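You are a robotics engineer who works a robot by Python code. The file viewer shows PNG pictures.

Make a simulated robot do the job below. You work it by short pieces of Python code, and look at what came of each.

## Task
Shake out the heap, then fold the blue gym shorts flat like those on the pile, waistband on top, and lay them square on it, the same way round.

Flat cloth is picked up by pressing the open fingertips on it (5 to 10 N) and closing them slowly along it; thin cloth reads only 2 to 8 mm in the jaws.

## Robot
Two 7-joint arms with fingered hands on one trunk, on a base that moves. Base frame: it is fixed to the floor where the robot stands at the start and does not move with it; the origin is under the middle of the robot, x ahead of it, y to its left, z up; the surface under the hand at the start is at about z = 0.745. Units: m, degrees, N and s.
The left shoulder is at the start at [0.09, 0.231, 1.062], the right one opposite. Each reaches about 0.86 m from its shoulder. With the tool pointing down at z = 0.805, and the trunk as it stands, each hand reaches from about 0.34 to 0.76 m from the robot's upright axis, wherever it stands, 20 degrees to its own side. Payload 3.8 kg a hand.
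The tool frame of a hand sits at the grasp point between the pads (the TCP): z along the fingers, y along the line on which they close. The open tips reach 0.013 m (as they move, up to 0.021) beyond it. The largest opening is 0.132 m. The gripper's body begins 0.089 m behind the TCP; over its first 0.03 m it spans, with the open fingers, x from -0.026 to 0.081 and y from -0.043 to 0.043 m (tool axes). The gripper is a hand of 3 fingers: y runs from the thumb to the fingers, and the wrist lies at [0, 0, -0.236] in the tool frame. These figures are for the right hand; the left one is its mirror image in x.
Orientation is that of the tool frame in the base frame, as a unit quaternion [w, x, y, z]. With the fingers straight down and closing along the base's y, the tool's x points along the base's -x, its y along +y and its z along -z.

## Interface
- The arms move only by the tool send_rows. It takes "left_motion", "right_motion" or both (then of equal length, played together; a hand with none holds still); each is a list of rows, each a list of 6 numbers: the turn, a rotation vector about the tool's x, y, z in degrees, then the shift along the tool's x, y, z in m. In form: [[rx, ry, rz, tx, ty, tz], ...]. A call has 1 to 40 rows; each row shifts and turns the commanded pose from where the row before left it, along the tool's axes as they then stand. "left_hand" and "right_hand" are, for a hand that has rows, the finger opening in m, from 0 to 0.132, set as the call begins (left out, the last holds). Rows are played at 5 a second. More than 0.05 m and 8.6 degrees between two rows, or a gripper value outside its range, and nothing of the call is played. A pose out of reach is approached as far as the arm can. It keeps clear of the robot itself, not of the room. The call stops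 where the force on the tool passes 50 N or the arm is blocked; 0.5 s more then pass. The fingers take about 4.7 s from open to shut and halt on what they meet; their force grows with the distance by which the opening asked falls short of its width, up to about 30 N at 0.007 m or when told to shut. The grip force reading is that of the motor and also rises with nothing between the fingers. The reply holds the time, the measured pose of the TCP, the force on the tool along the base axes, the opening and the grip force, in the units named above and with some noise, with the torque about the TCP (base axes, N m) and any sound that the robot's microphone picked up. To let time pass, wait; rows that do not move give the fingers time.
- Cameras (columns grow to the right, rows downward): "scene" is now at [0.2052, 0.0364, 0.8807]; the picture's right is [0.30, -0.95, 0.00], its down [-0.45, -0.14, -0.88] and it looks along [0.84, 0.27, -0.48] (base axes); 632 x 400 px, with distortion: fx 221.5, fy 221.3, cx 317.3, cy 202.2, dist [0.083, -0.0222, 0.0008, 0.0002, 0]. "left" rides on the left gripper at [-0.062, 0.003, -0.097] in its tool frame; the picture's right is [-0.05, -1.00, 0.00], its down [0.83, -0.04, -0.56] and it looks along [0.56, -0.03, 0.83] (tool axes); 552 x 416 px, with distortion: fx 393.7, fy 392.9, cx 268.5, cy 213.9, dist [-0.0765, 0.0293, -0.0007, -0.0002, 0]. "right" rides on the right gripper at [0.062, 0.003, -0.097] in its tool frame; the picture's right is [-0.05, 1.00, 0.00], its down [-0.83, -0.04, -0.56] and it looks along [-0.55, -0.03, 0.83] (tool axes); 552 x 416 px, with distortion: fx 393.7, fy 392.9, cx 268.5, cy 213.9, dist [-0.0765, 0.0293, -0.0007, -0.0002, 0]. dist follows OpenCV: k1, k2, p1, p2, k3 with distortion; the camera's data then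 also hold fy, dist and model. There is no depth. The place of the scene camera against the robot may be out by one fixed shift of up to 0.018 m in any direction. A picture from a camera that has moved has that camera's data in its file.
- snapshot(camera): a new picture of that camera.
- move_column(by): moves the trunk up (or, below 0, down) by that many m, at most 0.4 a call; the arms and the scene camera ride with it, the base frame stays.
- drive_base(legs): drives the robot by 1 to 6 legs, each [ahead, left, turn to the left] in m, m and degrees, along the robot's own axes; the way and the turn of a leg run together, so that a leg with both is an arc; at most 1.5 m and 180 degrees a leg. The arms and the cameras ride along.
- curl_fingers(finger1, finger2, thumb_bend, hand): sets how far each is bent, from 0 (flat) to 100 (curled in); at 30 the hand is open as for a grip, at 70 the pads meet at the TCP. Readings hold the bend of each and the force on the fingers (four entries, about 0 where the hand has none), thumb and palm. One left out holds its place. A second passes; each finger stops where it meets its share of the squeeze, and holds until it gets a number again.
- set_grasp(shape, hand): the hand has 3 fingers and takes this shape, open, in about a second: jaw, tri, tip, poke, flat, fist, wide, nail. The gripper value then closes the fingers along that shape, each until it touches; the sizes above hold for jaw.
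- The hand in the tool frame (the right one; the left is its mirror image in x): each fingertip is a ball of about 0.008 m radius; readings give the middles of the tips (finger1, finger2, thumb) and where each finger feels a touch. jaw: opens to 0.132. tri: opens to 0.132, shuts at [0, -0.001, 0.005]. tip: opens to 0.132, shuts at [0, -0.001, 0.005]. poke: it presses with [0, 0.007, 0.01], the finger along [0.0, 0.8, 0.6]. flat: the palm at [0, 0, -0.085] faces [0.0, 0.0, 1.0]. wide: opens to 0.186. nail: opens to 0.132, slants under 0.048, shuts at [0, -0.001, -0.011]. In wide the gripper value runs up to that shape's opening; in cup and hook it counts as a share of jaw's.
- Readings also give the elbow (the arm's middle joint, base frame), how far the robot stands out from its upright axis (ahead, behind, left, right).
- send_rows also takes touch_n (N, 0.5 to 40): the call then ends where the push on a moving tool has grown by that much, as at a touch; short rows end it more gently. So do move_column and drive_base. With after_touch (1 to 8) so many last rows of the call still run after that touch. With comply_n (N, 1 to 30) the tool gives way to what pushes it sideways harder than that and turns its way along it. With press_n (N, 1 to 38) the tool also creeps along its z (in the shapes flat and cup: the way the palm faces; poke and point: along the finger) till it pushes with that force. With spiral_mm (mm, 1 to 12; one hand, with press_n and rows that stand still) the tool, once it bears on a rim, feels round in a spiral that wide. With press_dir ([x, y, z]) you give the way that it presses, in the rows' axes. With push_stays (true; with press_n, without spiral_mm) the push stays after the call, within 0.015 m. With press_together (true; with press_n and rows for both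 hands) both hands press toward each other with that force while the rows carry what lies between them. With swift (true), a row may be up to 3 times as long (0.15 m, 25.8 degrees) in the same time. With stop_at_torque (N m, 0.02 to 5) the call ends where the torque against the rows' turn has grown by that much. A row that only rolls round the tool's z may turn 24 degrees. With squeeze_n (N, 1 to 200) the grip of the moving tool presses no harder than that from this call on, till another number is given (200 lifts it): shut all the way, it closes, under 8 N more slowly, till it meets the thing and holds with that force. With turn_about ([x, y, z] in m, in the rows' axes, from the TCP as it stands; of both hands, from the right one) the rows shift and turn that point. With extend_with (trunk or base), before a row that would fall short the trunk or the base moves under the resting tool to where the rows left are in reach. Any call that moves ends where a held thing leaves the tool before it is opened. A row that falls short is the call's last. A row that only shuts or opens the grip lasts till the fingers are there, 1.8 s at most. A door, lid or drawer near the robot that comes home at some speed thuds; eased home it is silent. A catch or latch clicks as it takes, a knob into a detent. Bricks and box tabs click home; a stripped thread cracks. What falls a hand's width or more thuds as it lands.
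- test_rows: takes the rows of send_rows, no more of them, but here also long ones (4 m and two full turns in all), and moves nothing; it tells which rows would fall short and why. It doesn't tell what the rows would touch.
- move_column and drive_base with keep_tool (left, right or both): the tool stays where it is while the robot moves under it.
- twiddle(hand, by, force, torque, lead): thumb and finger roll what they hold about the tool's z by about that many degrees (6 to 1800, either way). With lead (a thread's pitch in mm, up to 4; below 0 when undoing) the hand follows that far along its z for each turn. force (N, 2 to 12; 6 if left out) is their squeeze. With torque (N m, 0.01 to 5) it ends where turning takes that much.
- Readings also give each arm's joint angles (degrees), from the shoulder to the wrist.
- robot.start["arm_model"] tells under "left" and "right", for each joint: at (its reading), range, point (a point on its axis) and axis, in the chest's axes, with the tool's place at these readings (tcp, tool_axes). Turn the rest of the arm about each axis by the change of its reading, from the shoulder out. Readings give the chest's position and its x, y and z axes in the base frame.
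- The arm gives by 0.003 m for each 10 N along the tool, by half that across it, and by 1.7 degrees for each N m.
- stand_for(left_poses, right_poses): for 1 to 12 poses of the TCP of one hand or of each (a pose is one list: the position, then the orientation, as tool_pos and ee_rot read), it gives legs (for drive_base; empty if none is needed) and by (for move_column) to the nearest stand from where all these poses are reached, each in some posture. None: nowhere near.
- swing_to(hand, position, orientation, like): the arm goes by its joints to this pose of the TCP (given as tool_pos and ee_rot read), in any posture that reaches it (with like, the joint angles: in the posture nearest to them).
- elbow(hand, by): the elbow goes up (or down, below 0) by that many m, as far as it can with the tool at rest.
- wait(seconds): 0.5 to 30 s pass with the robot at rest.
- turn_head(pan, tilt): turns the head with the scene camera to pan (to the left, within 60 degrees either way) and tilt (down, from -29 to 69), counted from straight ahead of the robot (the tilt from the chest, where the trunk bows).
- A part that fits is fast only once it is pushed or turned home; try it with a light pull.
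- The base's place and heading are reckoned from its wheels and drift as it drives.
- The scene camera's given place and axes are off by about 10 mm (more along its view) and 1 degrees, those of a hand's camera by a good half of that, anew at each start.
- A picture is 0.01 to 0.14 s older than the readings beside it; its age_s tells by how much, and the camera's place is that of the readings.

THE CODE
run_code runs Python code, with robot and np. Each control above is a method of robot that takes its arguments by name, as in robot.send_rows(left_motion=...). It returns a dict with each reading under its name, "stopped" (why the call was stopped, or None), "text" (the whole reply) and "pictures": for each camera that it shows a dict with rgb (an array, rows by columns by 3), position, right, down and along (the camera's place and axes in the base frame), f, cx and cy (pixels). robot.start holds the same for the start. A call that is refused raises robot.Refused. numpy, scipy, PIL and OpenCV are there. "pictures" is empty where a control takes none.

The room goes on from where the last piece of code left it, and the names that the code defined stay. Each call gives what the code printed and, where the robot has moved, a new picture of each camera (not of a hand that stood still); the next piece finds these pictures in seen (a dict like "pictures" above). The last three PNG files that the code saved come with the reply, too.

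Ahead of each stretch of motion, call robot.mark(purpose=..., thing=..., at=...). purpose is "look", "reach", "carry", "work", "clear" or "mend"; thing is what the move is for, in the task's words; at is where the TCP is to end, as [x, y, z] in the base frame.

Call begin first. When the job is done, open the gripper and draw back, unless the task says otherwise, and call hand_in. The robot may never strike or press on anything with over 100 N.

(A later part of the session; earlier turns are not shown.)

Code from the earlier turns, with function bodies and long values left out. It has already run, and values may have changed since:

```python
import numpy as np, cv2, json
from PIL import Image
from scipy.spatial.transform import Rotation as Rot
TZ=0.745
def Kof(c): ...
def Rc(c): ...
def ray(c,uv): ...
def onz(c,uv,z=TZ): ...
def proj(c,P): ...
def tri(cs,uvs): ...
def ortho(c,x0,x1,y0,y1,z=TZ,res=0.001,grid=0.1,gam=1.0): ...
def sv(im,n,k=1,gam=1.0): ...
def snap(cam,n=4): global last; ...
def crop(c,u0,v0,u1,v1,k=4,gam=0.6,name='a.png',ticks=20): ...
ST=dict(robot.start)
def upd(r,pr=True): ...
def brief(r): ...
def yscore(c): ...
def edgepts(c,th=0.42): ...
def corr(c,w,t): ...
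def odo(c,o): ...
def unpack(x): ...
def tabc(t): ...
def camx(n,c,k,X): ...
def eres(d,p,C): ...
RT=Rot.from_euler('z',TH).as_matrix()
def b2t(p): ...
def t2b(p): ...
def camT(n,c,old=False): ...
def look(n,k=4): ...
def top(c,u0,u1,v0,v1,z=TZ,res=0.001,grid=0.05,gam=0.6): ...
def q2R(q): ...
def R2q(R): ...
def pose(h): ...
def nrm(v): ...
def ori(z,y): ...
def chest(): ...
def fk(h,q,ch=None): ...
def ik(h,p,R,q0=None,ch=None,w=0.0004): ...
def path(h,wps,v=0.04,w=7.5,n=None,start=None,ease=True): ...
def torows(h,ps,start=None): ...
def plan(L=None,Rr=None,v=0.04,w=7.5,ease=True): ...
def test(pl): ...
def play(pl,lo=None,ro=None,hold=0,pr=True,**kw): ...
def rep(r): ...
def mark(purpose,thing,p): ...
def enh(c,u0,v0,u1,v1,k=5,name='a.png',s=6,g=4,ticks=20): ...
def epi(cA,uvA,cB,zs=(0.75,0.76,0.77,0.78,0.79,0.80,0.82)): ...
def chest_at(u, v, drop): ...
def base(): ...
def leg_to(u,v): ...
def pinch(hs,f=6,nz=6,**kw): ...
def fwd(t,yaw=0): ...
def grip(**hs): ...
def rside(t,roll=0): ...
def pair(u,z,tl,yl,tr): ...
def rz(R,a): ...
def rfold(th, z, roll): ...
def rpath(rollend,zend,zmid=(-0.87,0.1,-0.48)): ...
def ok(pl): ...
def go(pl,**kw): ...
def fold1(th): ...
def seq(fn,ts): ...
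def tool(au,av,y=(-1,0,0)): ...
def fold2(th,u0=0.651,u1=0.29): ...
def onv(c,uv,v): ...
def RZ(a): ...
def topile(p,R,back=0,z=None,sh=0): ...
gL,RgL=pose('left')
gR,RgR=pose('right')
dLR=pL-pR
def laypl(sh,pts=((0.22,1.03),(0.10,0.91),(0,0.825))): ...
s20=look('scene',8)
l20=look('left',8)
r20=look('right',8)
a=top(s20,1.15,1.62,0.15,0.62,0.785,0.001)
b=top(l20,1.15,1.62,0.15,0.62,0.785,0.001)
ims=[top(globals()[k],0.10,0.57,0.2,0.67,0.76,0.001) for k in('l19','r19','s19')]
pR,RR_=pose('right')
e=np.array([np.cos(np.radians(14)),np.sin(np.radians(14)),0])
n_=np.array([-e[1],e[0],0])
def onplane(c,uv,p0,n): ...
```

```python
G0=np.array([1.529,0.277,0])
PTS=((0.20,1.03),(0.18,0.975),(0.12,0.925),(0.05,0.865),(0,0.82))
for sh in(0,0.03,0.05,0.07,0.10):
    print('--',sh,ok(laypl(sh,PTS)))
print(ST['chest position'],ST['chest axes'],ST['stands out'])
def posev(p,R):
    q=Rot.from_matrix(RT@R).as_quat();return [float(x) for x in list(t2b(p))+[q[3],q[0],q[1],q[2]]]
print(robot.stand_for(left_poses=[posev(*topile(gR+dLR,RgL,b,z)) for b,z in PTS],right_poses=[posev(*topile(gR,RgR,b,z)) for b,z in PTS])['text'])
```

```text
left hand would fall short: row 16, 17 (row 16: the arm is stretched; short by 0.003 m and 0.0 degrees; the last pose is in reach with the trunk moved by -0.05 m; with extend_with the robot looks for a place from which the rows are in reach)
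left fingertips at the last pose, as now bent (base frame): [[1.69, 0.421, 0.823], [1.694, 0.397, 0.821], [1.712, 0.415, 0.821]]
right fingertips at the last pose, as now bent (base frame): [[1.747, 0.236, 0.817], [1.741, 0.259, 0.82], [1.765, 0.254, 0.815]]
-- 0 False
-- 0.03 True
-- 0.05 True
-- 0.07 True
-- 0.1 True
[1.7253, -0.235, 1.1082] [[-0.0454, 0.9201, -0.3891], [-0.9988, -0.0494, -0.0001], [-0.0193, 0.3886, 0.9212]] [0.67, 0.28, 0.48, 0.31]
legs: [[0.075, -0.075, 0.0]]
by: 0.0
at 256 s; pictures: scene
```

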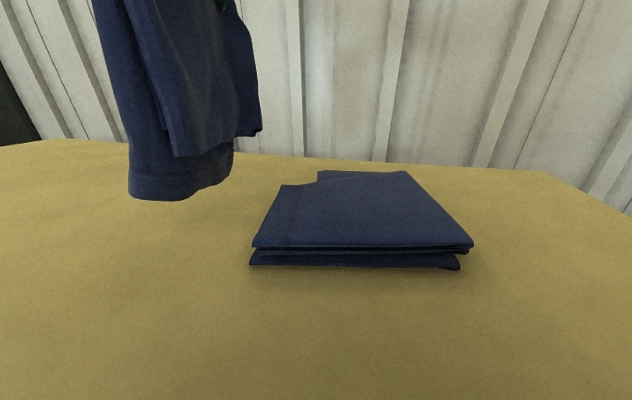

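```python
RgL2=Rot.from_rotvec(np.radians(6)*np.array([1,0,0])).as_matrix()@RgL
print(RgL[:,2],RgL2[:,2])
def laypl(pts,sh=0,v=0.03,d=np.zeros(3),ease=True):
    A=[topile(gR+d,RgR,b,z,sh) for b,z in pts];B=[topile(gR+dLR+d,RgL2 if b<0.1 else RgL,b,z+0.002,sh) for b,z in pts]
    return plan(L=B,Rr=A,v=v,w=4,ease=ease)
print(ok(laypl(PTS)),ok(laypl(PTS+((-0.015,0.82),))))
```

```text
[-0.1728  0.2965 -0.9393] [-0.1728  0.393  -0.9031]
left hand would fall short: row 17 (row 17: the arm is stretched; short by 0.005 m and 0.0 degrees; the last pose is in reach with the trunk moved by -0.05 m; with extend_with the robot looks for a place from which the rows are in reach)
left fingertips at the last pose, as now bent (base frame): [[1.705, 0.425, 0.825], [1.708, 0.401, 0.82], [1.727, 0.419, 0.821]]
right fingertips at the last pose, as now bent (base frame): [[1.762, 0.24, 0.817], [1.755, 0.263, 0.82], [1.78, 0.259, 0.815]]
True False
at 256 s; pictures: scene
```

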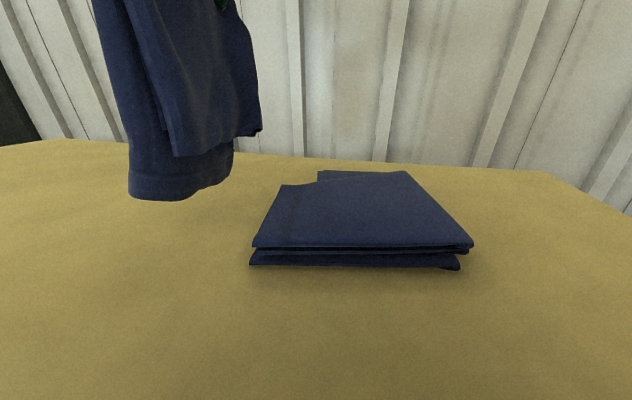

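```python
mark('carry','blue gym shorts',topile(gR,RgR,0,0.82)[0])
r=go(laypl(((0.225,1.055),(0.195,1.02),(0.172,0.975),(0.115,0.925)),v=0.02))
s21=look('scene',6);l21=look('left',6);r21=look('right',6)
crop(s21,180,20,520,300,4,name='a.png')
sv(np.hstack([l21['rgb'],r21['rgb']]),'h.png',1.2,0.7)
```

```text
t 259.5 stopped None ["left joints allow a turn about the tool's z of: [150.0, -200.0]", "right joints allow a turn about the tool's z of: [70.0, -330.0]"]
  left [1.3392 0.4479 0.9279] z [-0.25  0.24 -0.94] y [-0.94 -0.28  0.18] F [-0.  -0.7 -0.2] open 0.0127 gf 29.5 J [113.7, 35.0, -76.6, 64.4, -104.7, 93.9, -21.8]
  right [1.3813 0.2832 0.9249] z [-0.27  0.16 -0.95] y [-0.94 -0.27  0.22] F [-0.5  0.3 -0.5] open 0.009 gf 13.7 J [144.3, 38.7, -116.5, 101.2, -63.1, 40.1, 152.2]
at 260 s; pictures: scene, right, left, a.png, h.png
```

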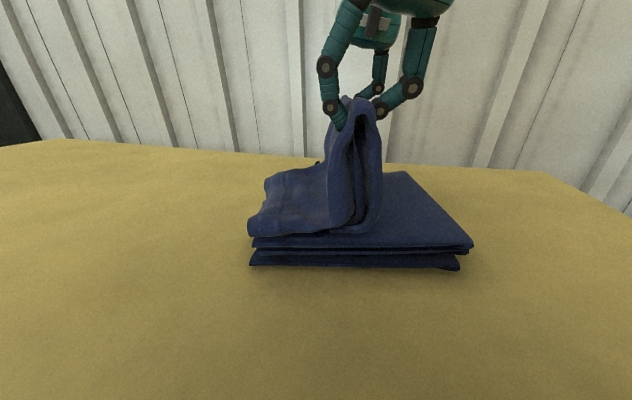

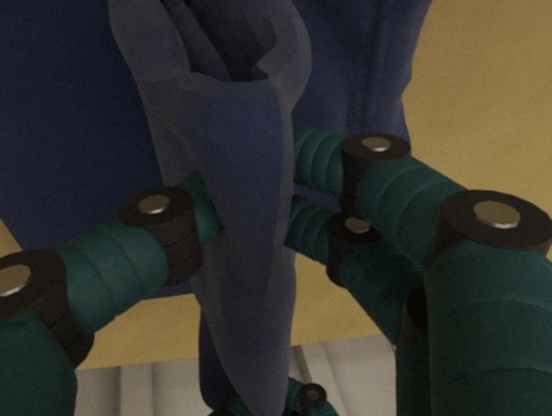

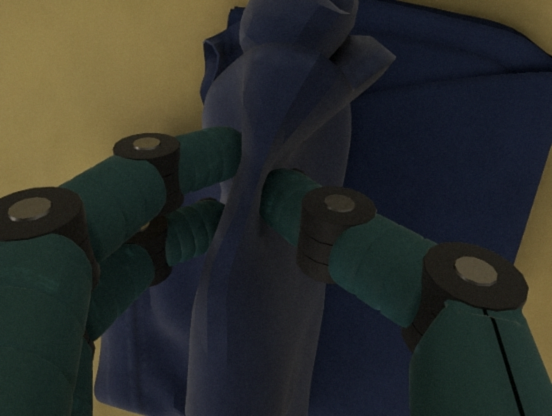

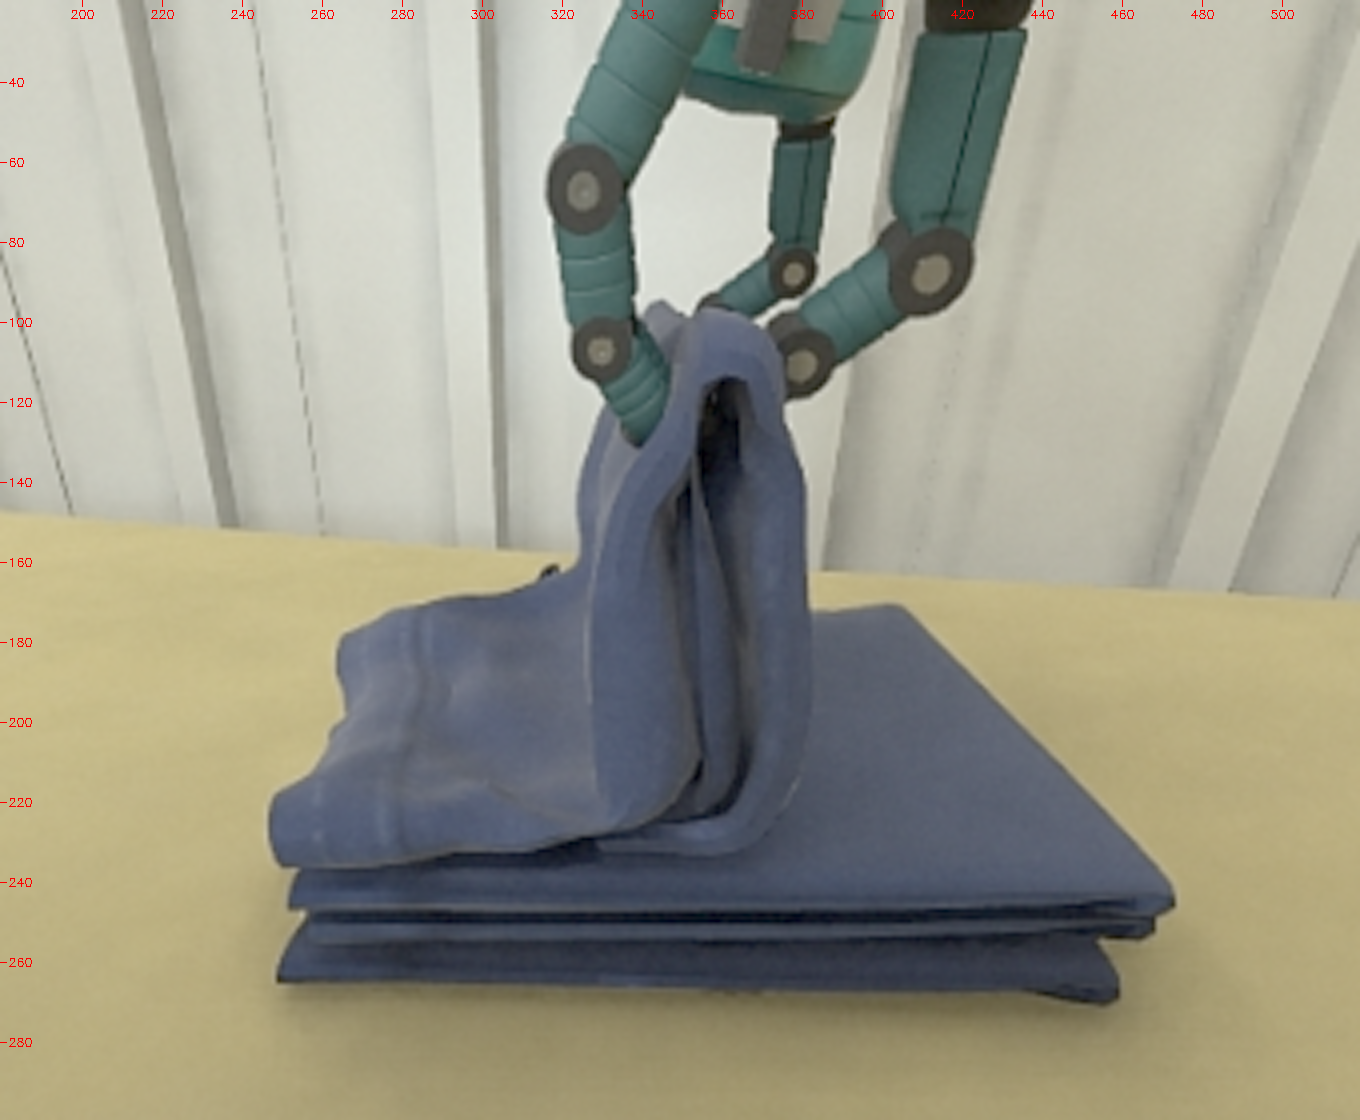

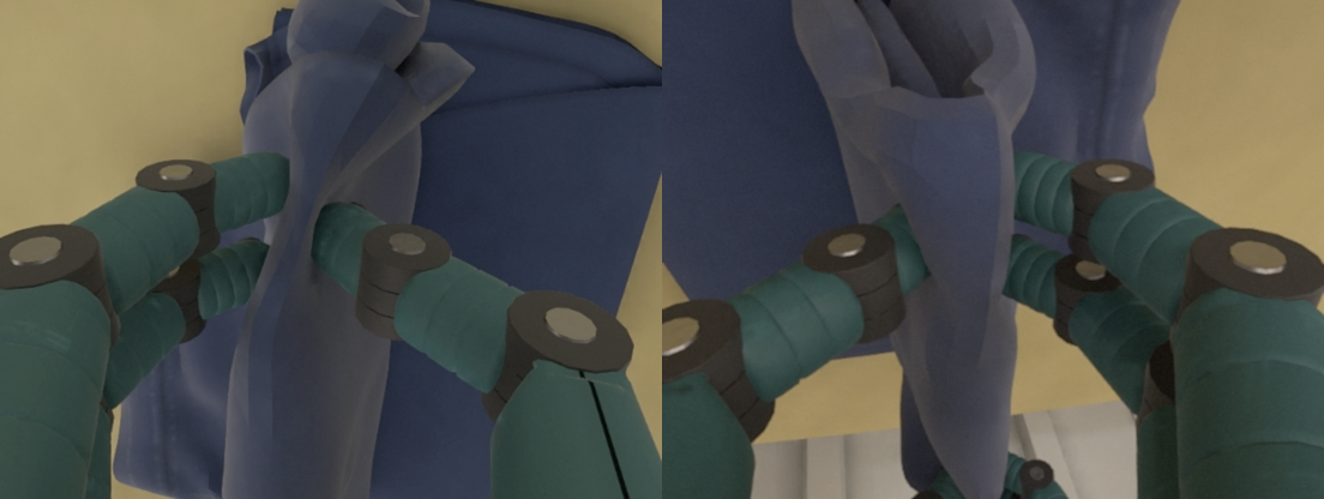

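```python
E=np.c_[e,n_,[0,0,1]]
P0=np.array([1.266,0.207,0])
def rel(p): return ((np.array(p)-P0)@E).round(3)
print('pile waist near',rel(onz(s21,(251.5,245.5),0.782)[0]),'fold near',rel(onz(s21,(473,243),0.782)[0]))
for z in(0.785,0.79,0.795):
    print(z,'waist near',rel(onz(s21,(249,235),z)[0]),'hem near',rel(onz(s21,(329,231.5),z)[0]),'belly',rel(onz(s21,(356,233),z)[0]))
a=top(l21,1.15,1.62,0.15,0.62,0.79,0.0007);b=top(r21,1.15,1.62,0.15,0.62,0.79,0.0007)
Image.fromarray(np.hstack([a,b])).save('a.png')
print(rel(pose('right')[0]),rel(pose('left')[0]),rel(topile(gR,RgR,0,0.82)[0]))
```

```text
pile waist near [-0.001 -0.001  0.782] fold near [0.281 0.01  0.782]
0.785 waist near [-0.009  0.018  0.785] hem near [0.099 0.027 0.785] belly [0.136 0.024 0.785]
0.79 waist near [-0.006  0.011  0.79 ] hem near [0.099 0.02  0.79 ] belly [0.135 0.017 0.79 ]
0.795 waist near [-0.004  0.004  0.795] hem near [0.098 0.012 0.795] belly [0.133 0.009 0.795]
[0.13  0.046 0.925] [0.129 0.216 0.928] [0.245 0.044 0.82 ]
at 260 s; pictures: a.png
```

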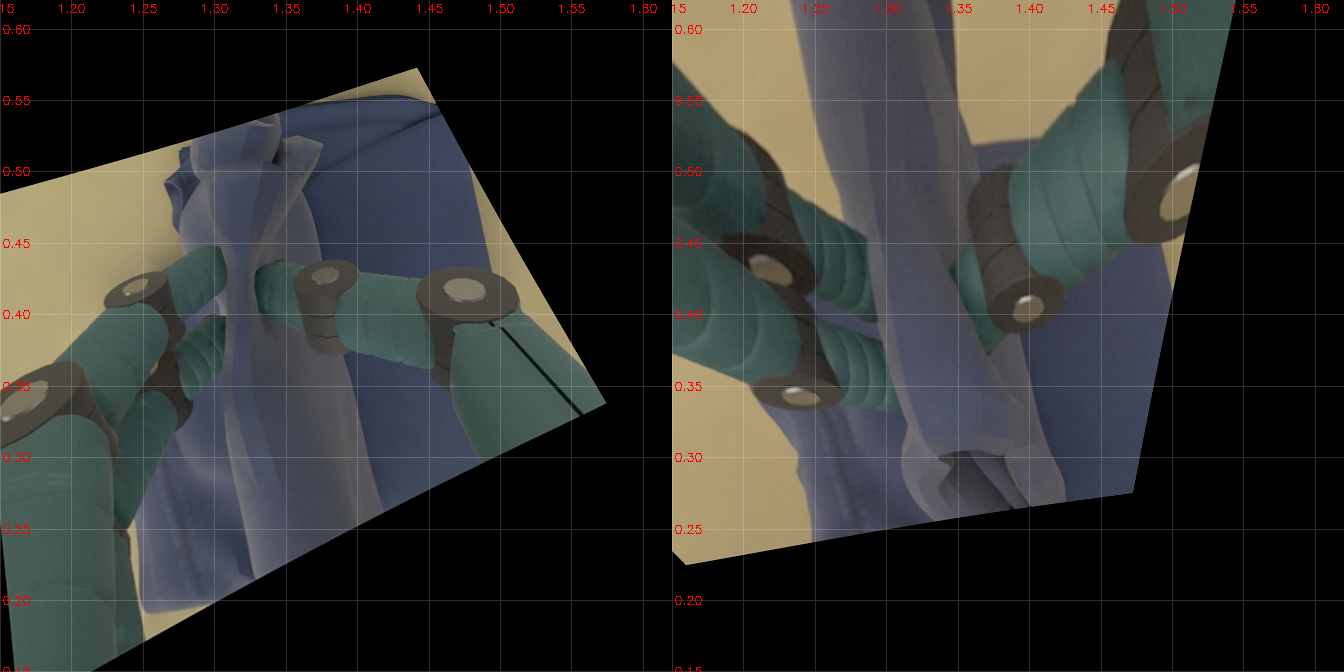

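```python
r=go(laypl(((0.055,0.872),(0.0,0.826)),v=0.02))
s22=look('scene',6);l22=look('left',6);r22=look('right',6)
crop(s22,200,60,540,300,4,name='a.png')
sv(np.hstack([l22['rgb'],r22['rgb']]),'h.png',1.2,0.7)
```

```text
t 262.0 stopped None ["left joints allow a turn about the tool's z of: [150.0, -200.0]", "right joints allow a turn about the tool's z of: [60.0, -320.0]"]
  left [1.4521 0.4724 0.8281] z [-0.27  0.33 -0.9 ] y [-0.94 -0.29  0.18] F [-0.2  0.1  0.8] open 0.0106 gf 30.2 J [111.0, 5.9, -81.9, 29.0, -112.2, 80.7, -24.9]
  right [1.4932 0.3081 0.8259] z [-0.27  0.15 -0.95] y [-0.94 -0.27  0.23] F [-0.8 -0.2  0.3] open 0.009 gf 13.7 J [133.7, 48.4, -126.4, 105.1, -73.9, 29.4, 145.8]
at 262 s; pictures: scene, right, left, a.png, h.png
```

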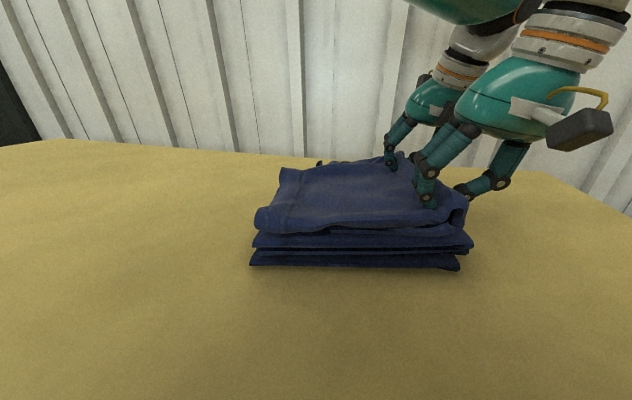

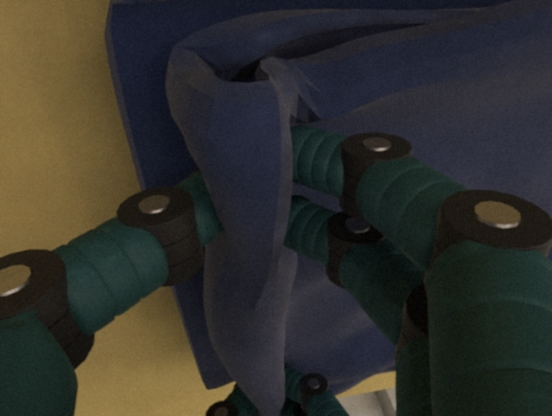

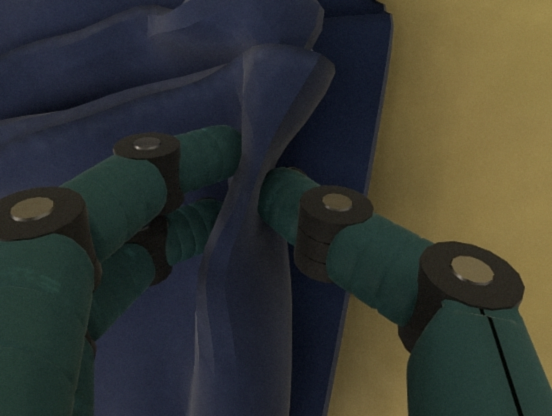

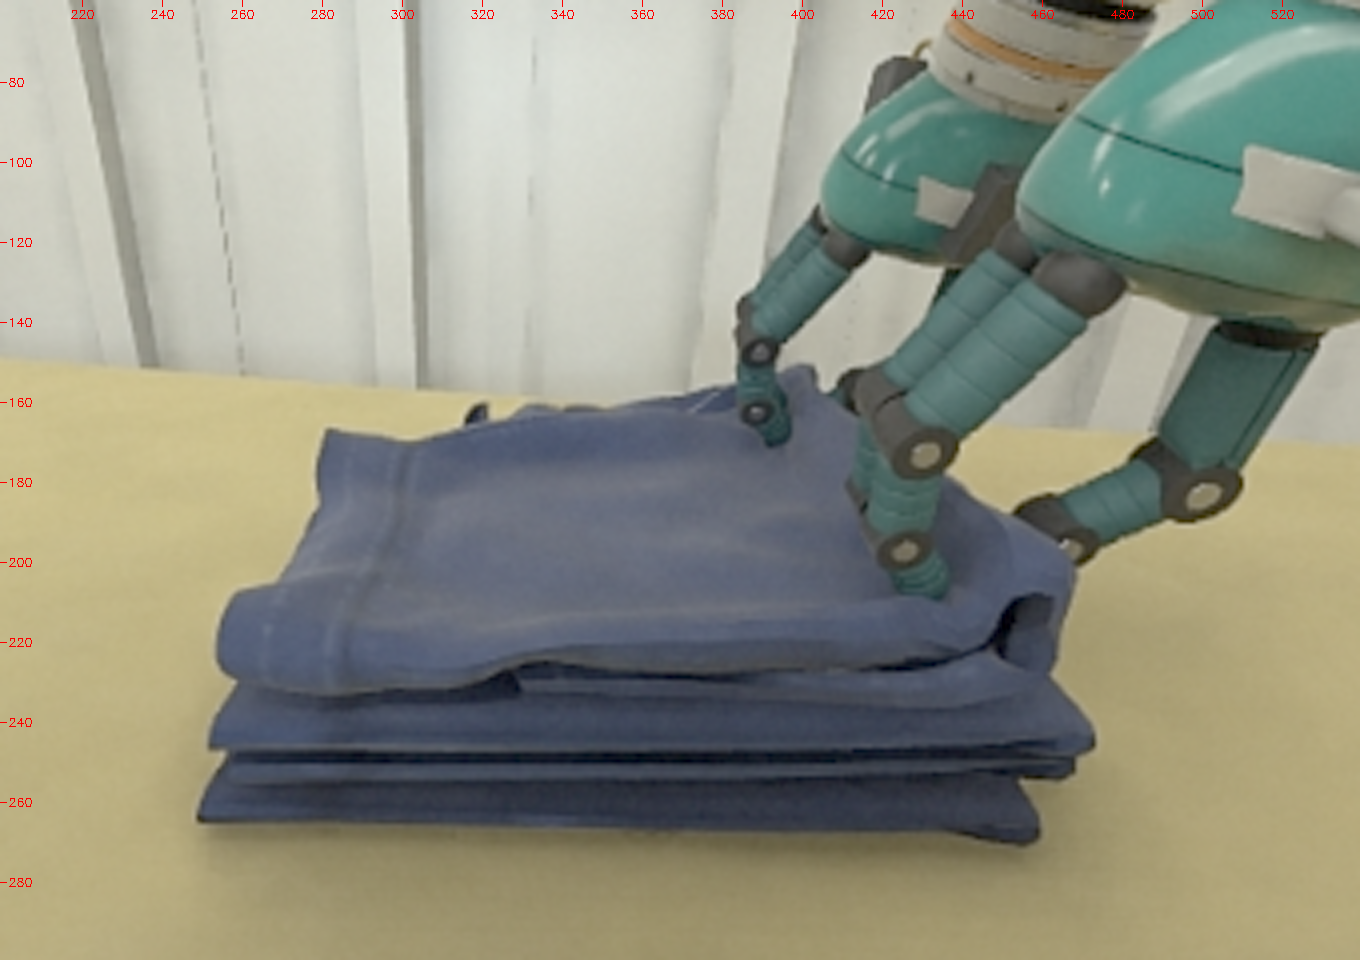

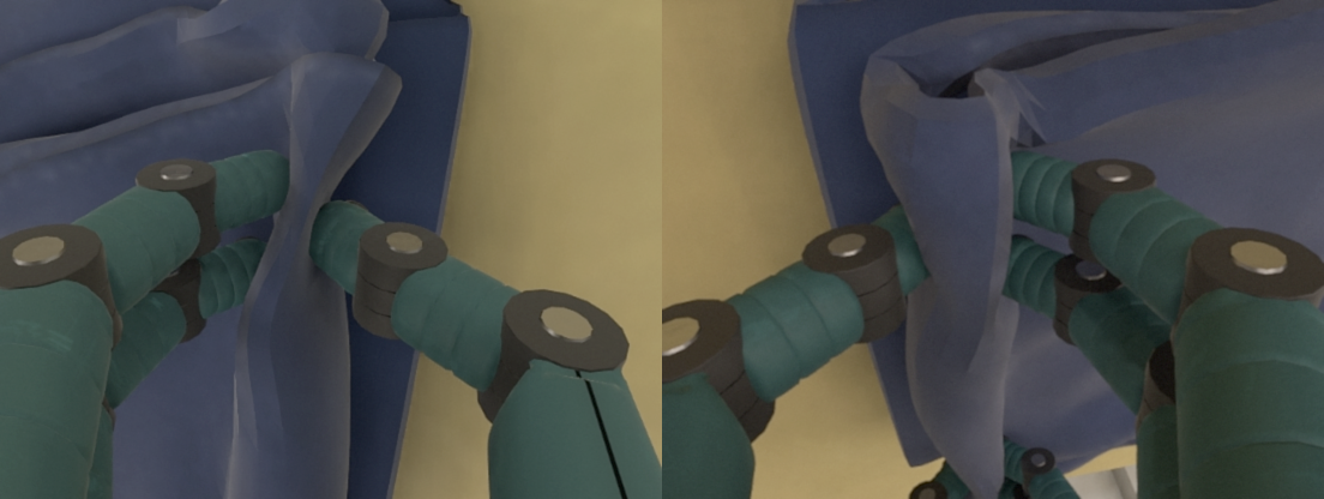

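```python
for z in(0.785,0.79,0.795):
    print(z,[rel(onz(s22,uv,z)[0])[:2].tolist() for uv in[(280,232),(329,232),(380,233),(432,236.5),(456,231)]])
print('pile',[rel(onz(s22,uv,0.782)[0])[:2].tolist() for uv in[(251.5,245.5),(360,245),(473,243)]])
a=top(l22,1.30,1.62,0.22,0.62,0.79,0.0005);b=top(r22,1.30,1.62,0.22,0.62,0.79,0.0005)
Image.fromarray(np.hstack([a,b])).save('a.png')
```

```text
0.785 [[0.031, 0.026], [0.099, 0.026], [0.168, 0.025], [0.234, 0.018], [0.271, 0.032]]
0.79 [[0.033, 0.018], [0.099, 0.019], [0.166, 0.017], [0.23, 0.011], [0.266, 0.025]]
0.795 [[0.034, 0.011], [0.098, 0.011], [0.164, 0.01], [0.225, 0.004], [0.261, 0.017]]
pile [[-0.001, -0.001], [0.138, 0.002], [0.281, 0.01]]
at 262 s; pictures: a.png
```

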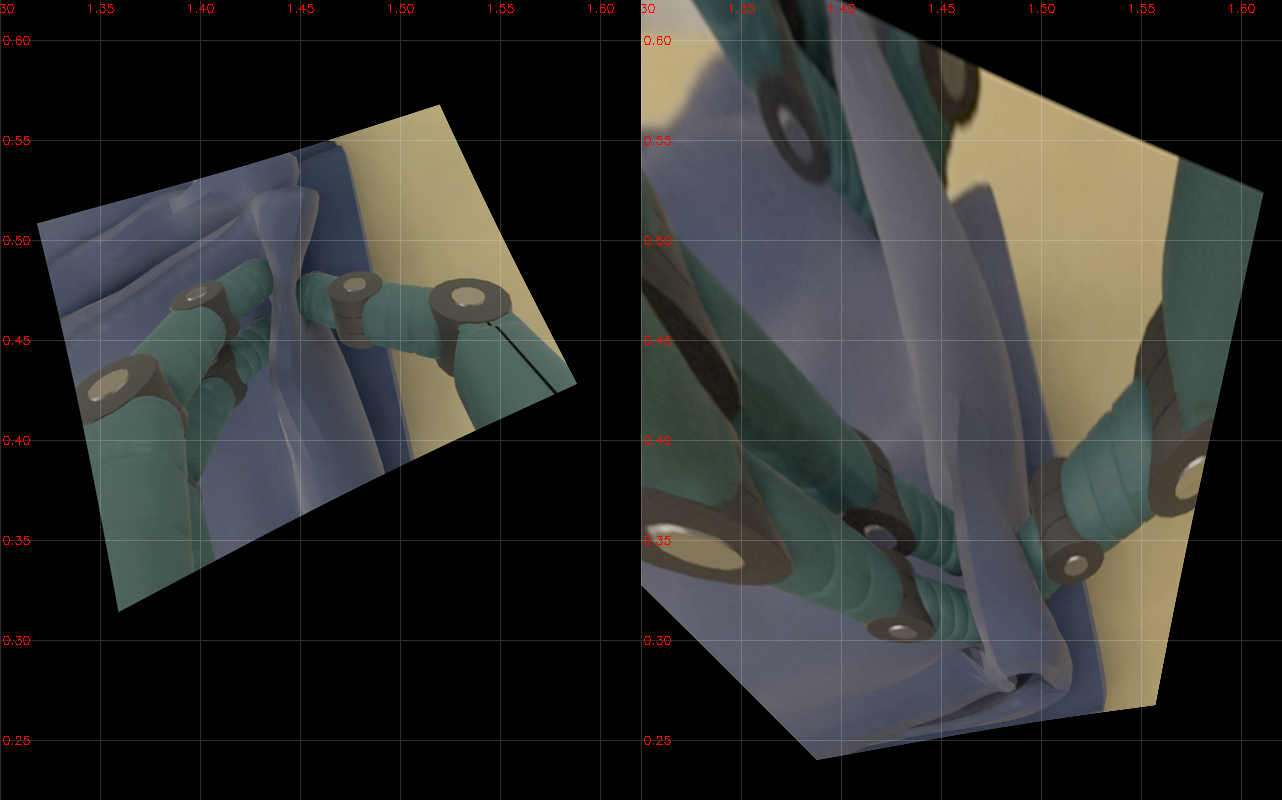

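```python
pL,RL=pose('left');pR,RR_=pose('right')
mark('clear','blue gym shorts',pR+np.array([0.008,0,0.01]))
d=e*0.007+np.array([0,0,0.010])
pl={'left':path('left',[(pL+d*np.array([0.6,0,1]),RL)],n=10),'right':path('right',[(pR+d,RR_)],n=10)}
r=go(pl,lo=0.085,ro=0.085,hold=3)
s23=look('scene',6);l23=look('left',6);r23=look('right',6)
crop(s23,200,60,540,300,4,name='a.png')
sv(np.hstack([l23['rgb'],r23['rgb']]),'h.png',1.2,0.7)
```

```text
t 265.6 stopped None ['left_mean force: [0.01, -0.04, 0.2]', 'right_mean force: [-0.38, -0.34, -0.1]', "left joints allow a turn about the tool's z of: [140.0, -200.0]", "right joints allow a turn about the tool's z of: [60.0, -320.0]"]
  left [1.4565 0.4724 0.8371] z [-0.27  0.33 -0.9 ] y [-0.94 -0.29  0.18] F [-0.2  0.   0.4] open 0.0841 gf 0.0 J [112.0, 5.1, -81.6, 27.5, -111.8, 81.2, -25.6]
  right [1.5002 0.3096 0.8361] z [-0.27  0.15 -0.95] y [-0.94 -0.27  0.22] F [-0.4 -0.4 -0.2] open 0.0835 gf 0.0 J [134.3, 50.3, -125.9, 105.6, -72.7, 30.8, 143.9]
at 266 s; pictures: scene, right, left, a.png, h.png
```

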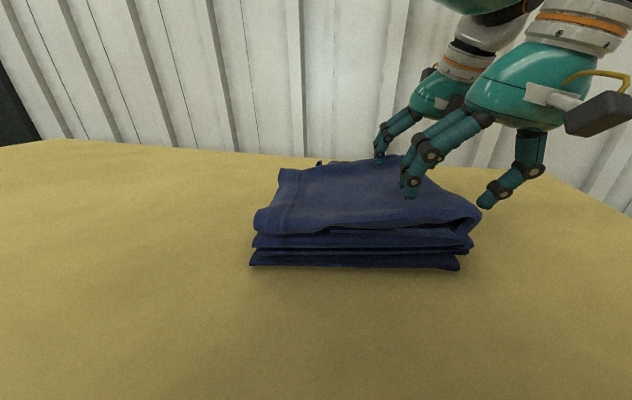

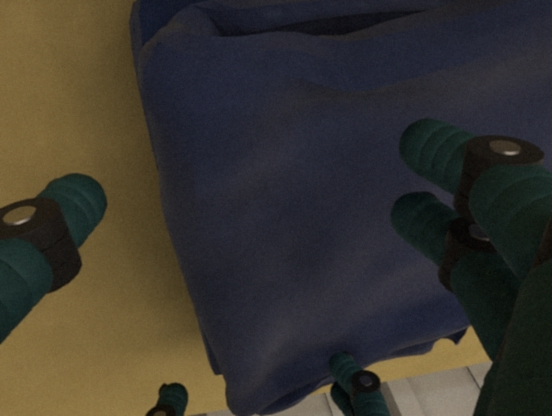

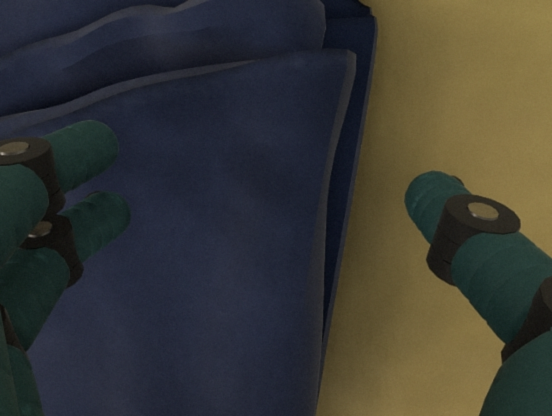

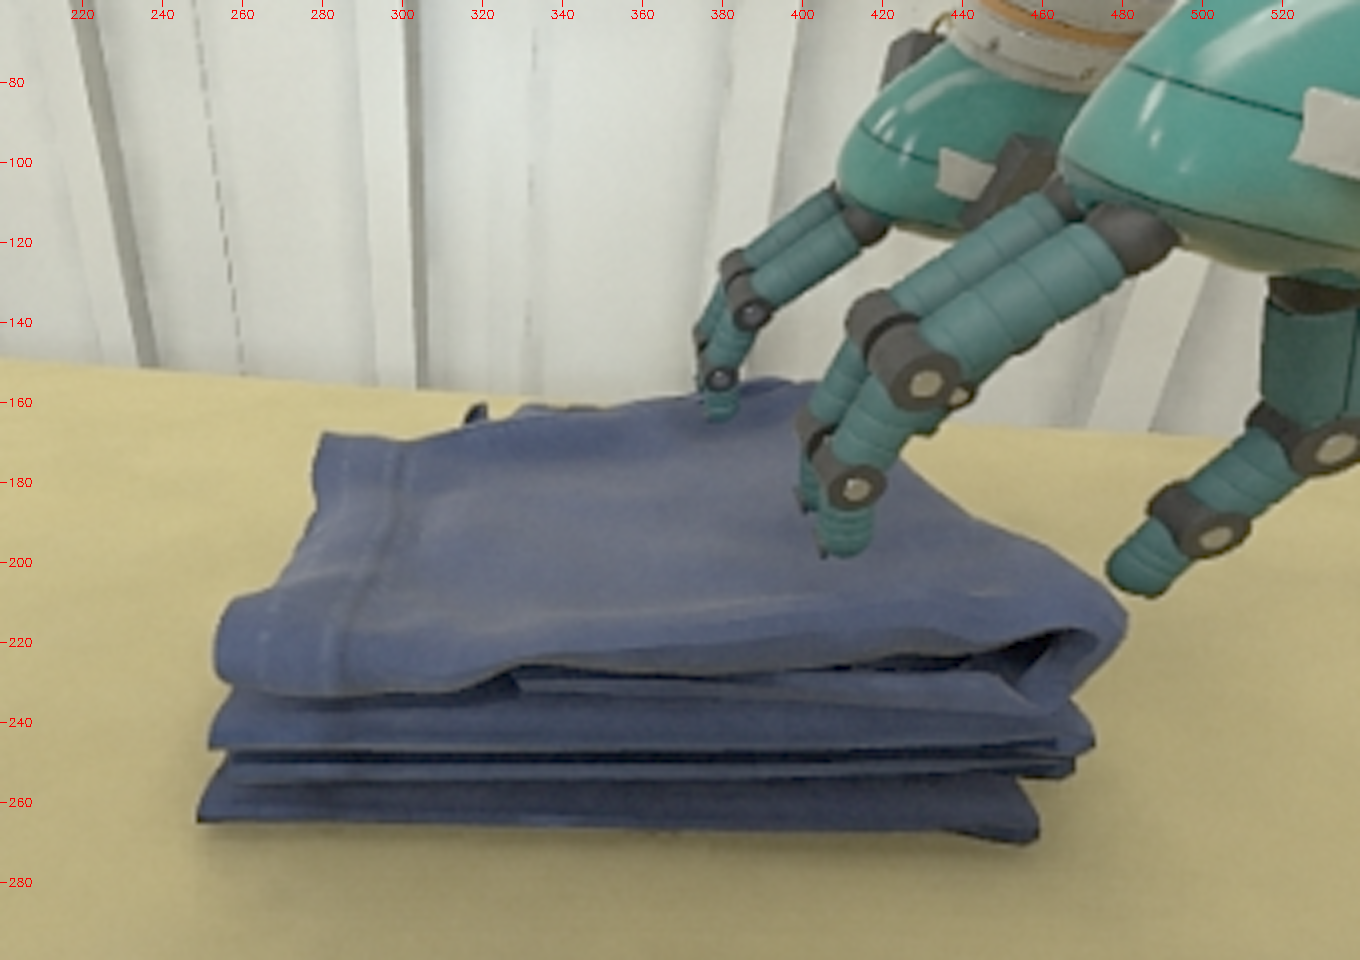

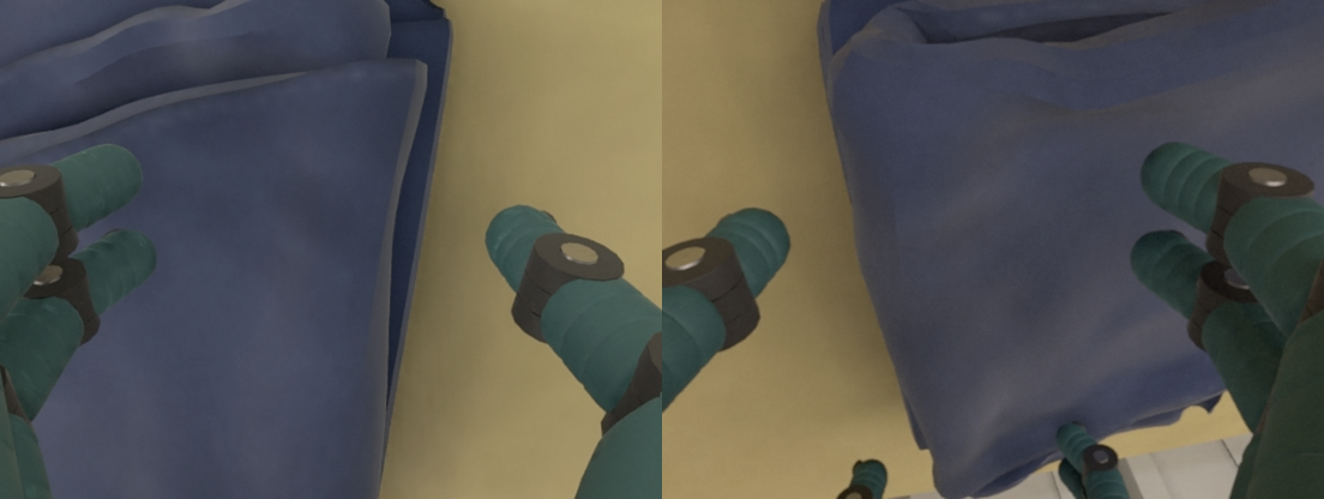

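```python
pL,RL=pose('left');pR,RR_=pose('right')
RLi=fwd(30,14);cam=np.array([1.37,0.385,1.19]);pLi=cam-RLi@np.array([-0.062,0.003,-0.097]);print(pLi,RLi@np.array([0.56,-0.03,0.83]))
RRi=RZ(10)@tool(-10,15);pRi=np.array([1.66,0.24,1.0])
pl=plan(L=[(pL+np.array([-0.004,-0.006,0.05]),RL),(pLi,RLi)],Rr=[(pR+np.array([0.008,-0.003,0.05]),RR_),(pRi,RRi)],v=0.035,w=6)
print(ok(pl),len(pl['left']))
```

```text
[1.3742 0.3807 1.075 ] [ 0.046  -0.0606 -0.9988]
True 10
at 266 s; pictures: scene
```

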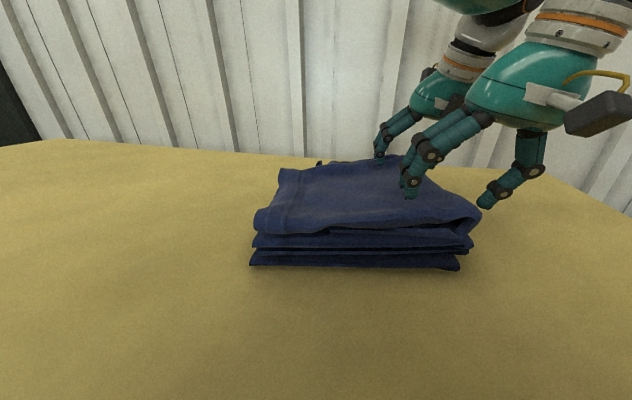

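```python
mark('clear','blue gym shorts',pLi)
r=go(pl,lo=0.125,ro=0.125)
s24=look('scene',8);l24=look('left',8);r24=look('right',6)
crop(s24,220,120,510,290,4,name='a.png')
sv(l24['rgb'],'h.png',2,0.6)
Image.fromarray(np.hstack([top(l24,1.17,1.60,0.16,0.60,0.80,0.0007),top(s20,1.17,1.60,0.16,0.60,0.785,0.0007)])).save('b.png')
```

```text
t 268.1 stopped None ["left joints allow a turn about the tool's z of: [170.0, -180.0]", "right joints allow a turn about the tool's z of: [40.0, -310.0]"]
  left [1.3755 0.3806 1.0758] z [-0.13  0.48 -0.87] y [-0.97 -0.24  0.  ] F [-0.2  0.1  0.1] open 0.1242 gf 0.0 J [124.2, 46.3, -69.3, 92.6, -103.1, 99.4, -4.5]
  right [1.661  0.2397 0.9994] z [-0.21  0.22 -0.95] y [-0.96 -0.21  0.17] F [-0.4 -0.3 -0.4] open 0.1248 gf 0.2 J [148.7, 92.9, -115.1, 125.4, -70.9, 63.2, 134.0]
at 268 s; pictures: scene, right, left, a.png, h.png, b.png
```

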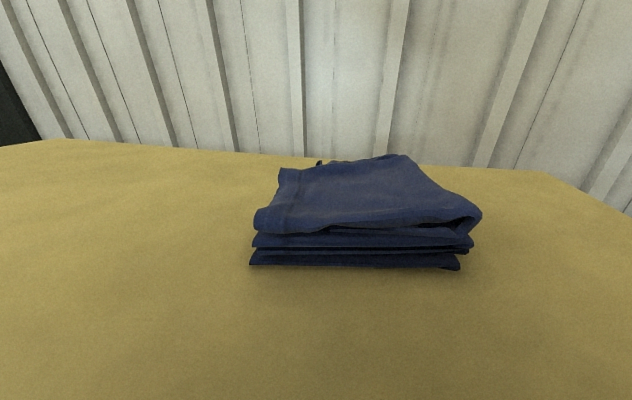

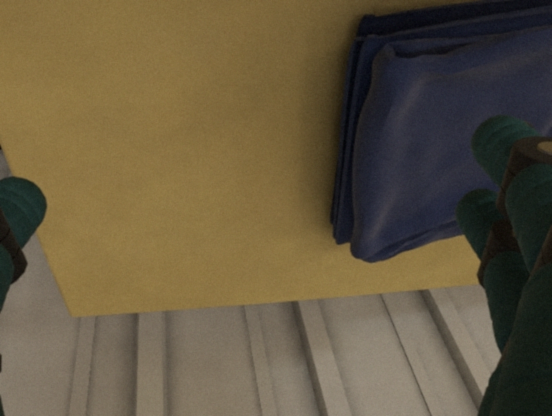

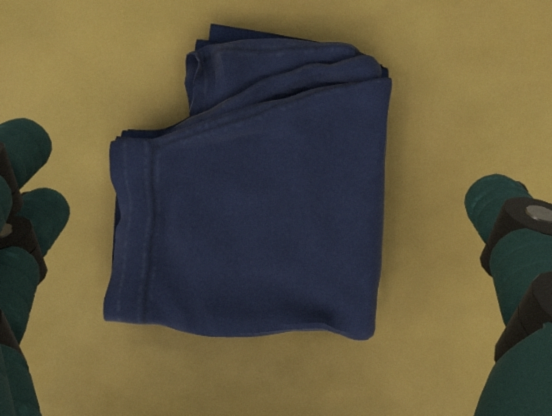

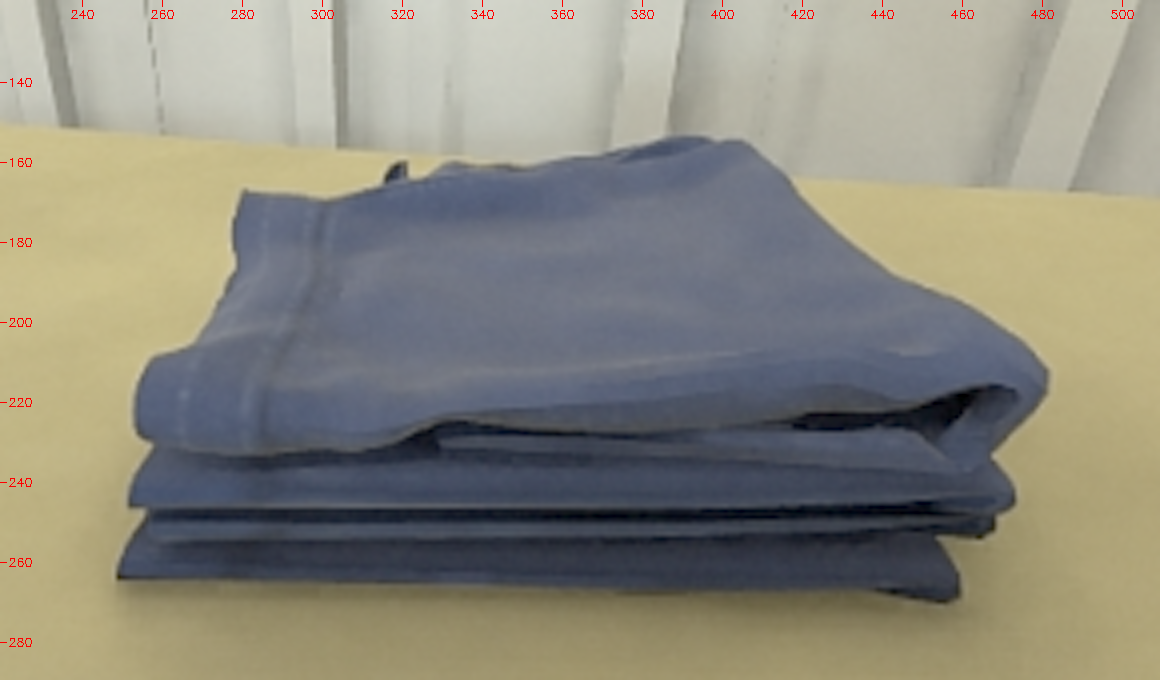

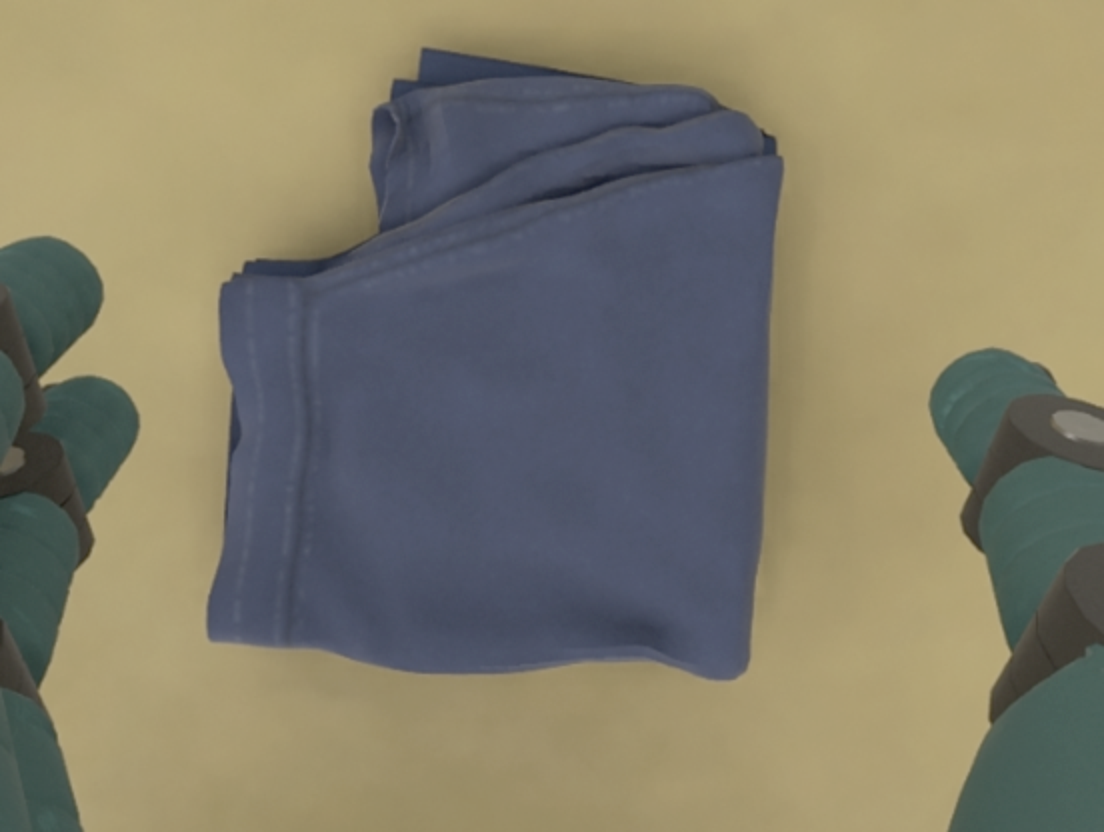

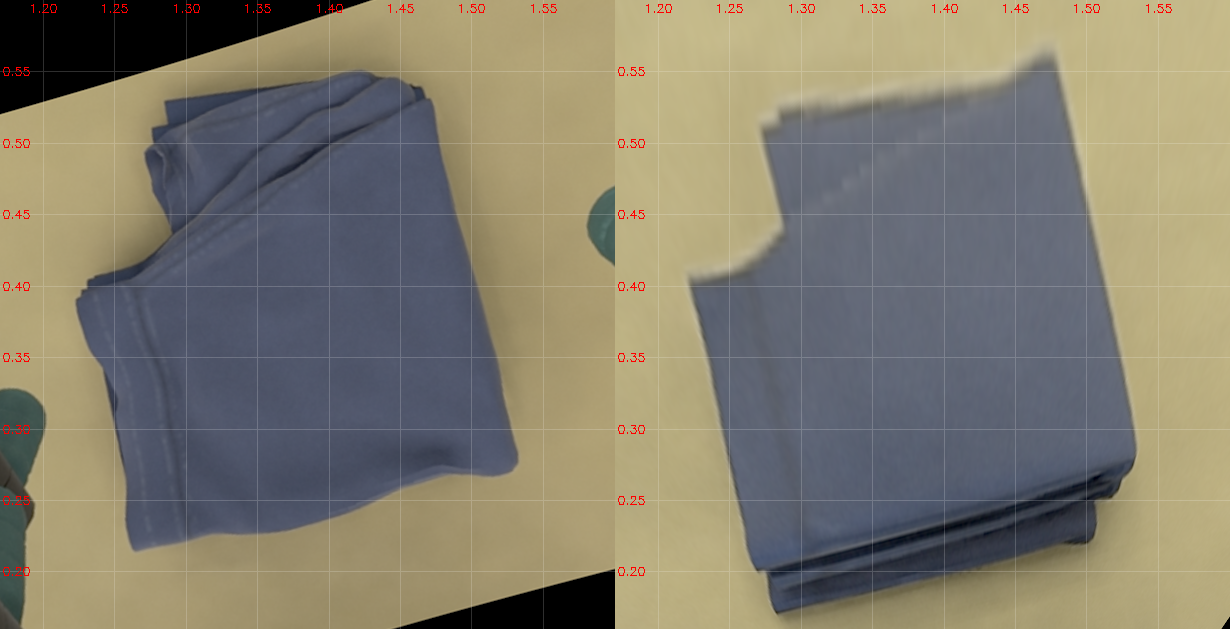

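```python
for nm,a,b in[('fold near',(480,213),(371,336)),('fold far',(406,155),(390,79)),('waist far',(280,167),(110,143)),('waist near',(254,222),(104,319)),('hem tip',(320,160),(196,52))]:
    p,e_=tri([s24,l24],[a,b]);print(nm,p,rel(p),e_)
crop(l24,160,10,300,150,7,gam=0.5,name='a.png')
crop(r24,320,0,552,280,4,gam=0.5,name='b.png')
d=np.abs(s24['rgb'].astype(float)-s20['rgb'].astype(float)).mean(2)
print('pile lower edge unchanged:',d[248:272,245:465].mean(),d[300:330,245:465].mean())
```

```text
fold near [1.5259 0.2805 0.8248] [0.27  0.008 0.825] [0.0044, 0.0044]
fold far [1.4654 0.5183 0.8323] [0.269 0.254 0.832] [0.0026, 0.0026]
waist far [1.2313 0.388  0.8274] [0.01  0.184 0.827] [0.0021, 0.0021]
waist near [1.2654 0.2189 0.8087] [0.002 0.012 0.809] [0.0002, 0.0002]
hem tip [1.2829 0.4936 0.817 ] [0.086 0.274 0.817] [0.0005, 0.0005]
pile lower edge unchanged: 2.243560606060606 2.9336868686868685
at 268 s; pictures: a.png, b.png
```

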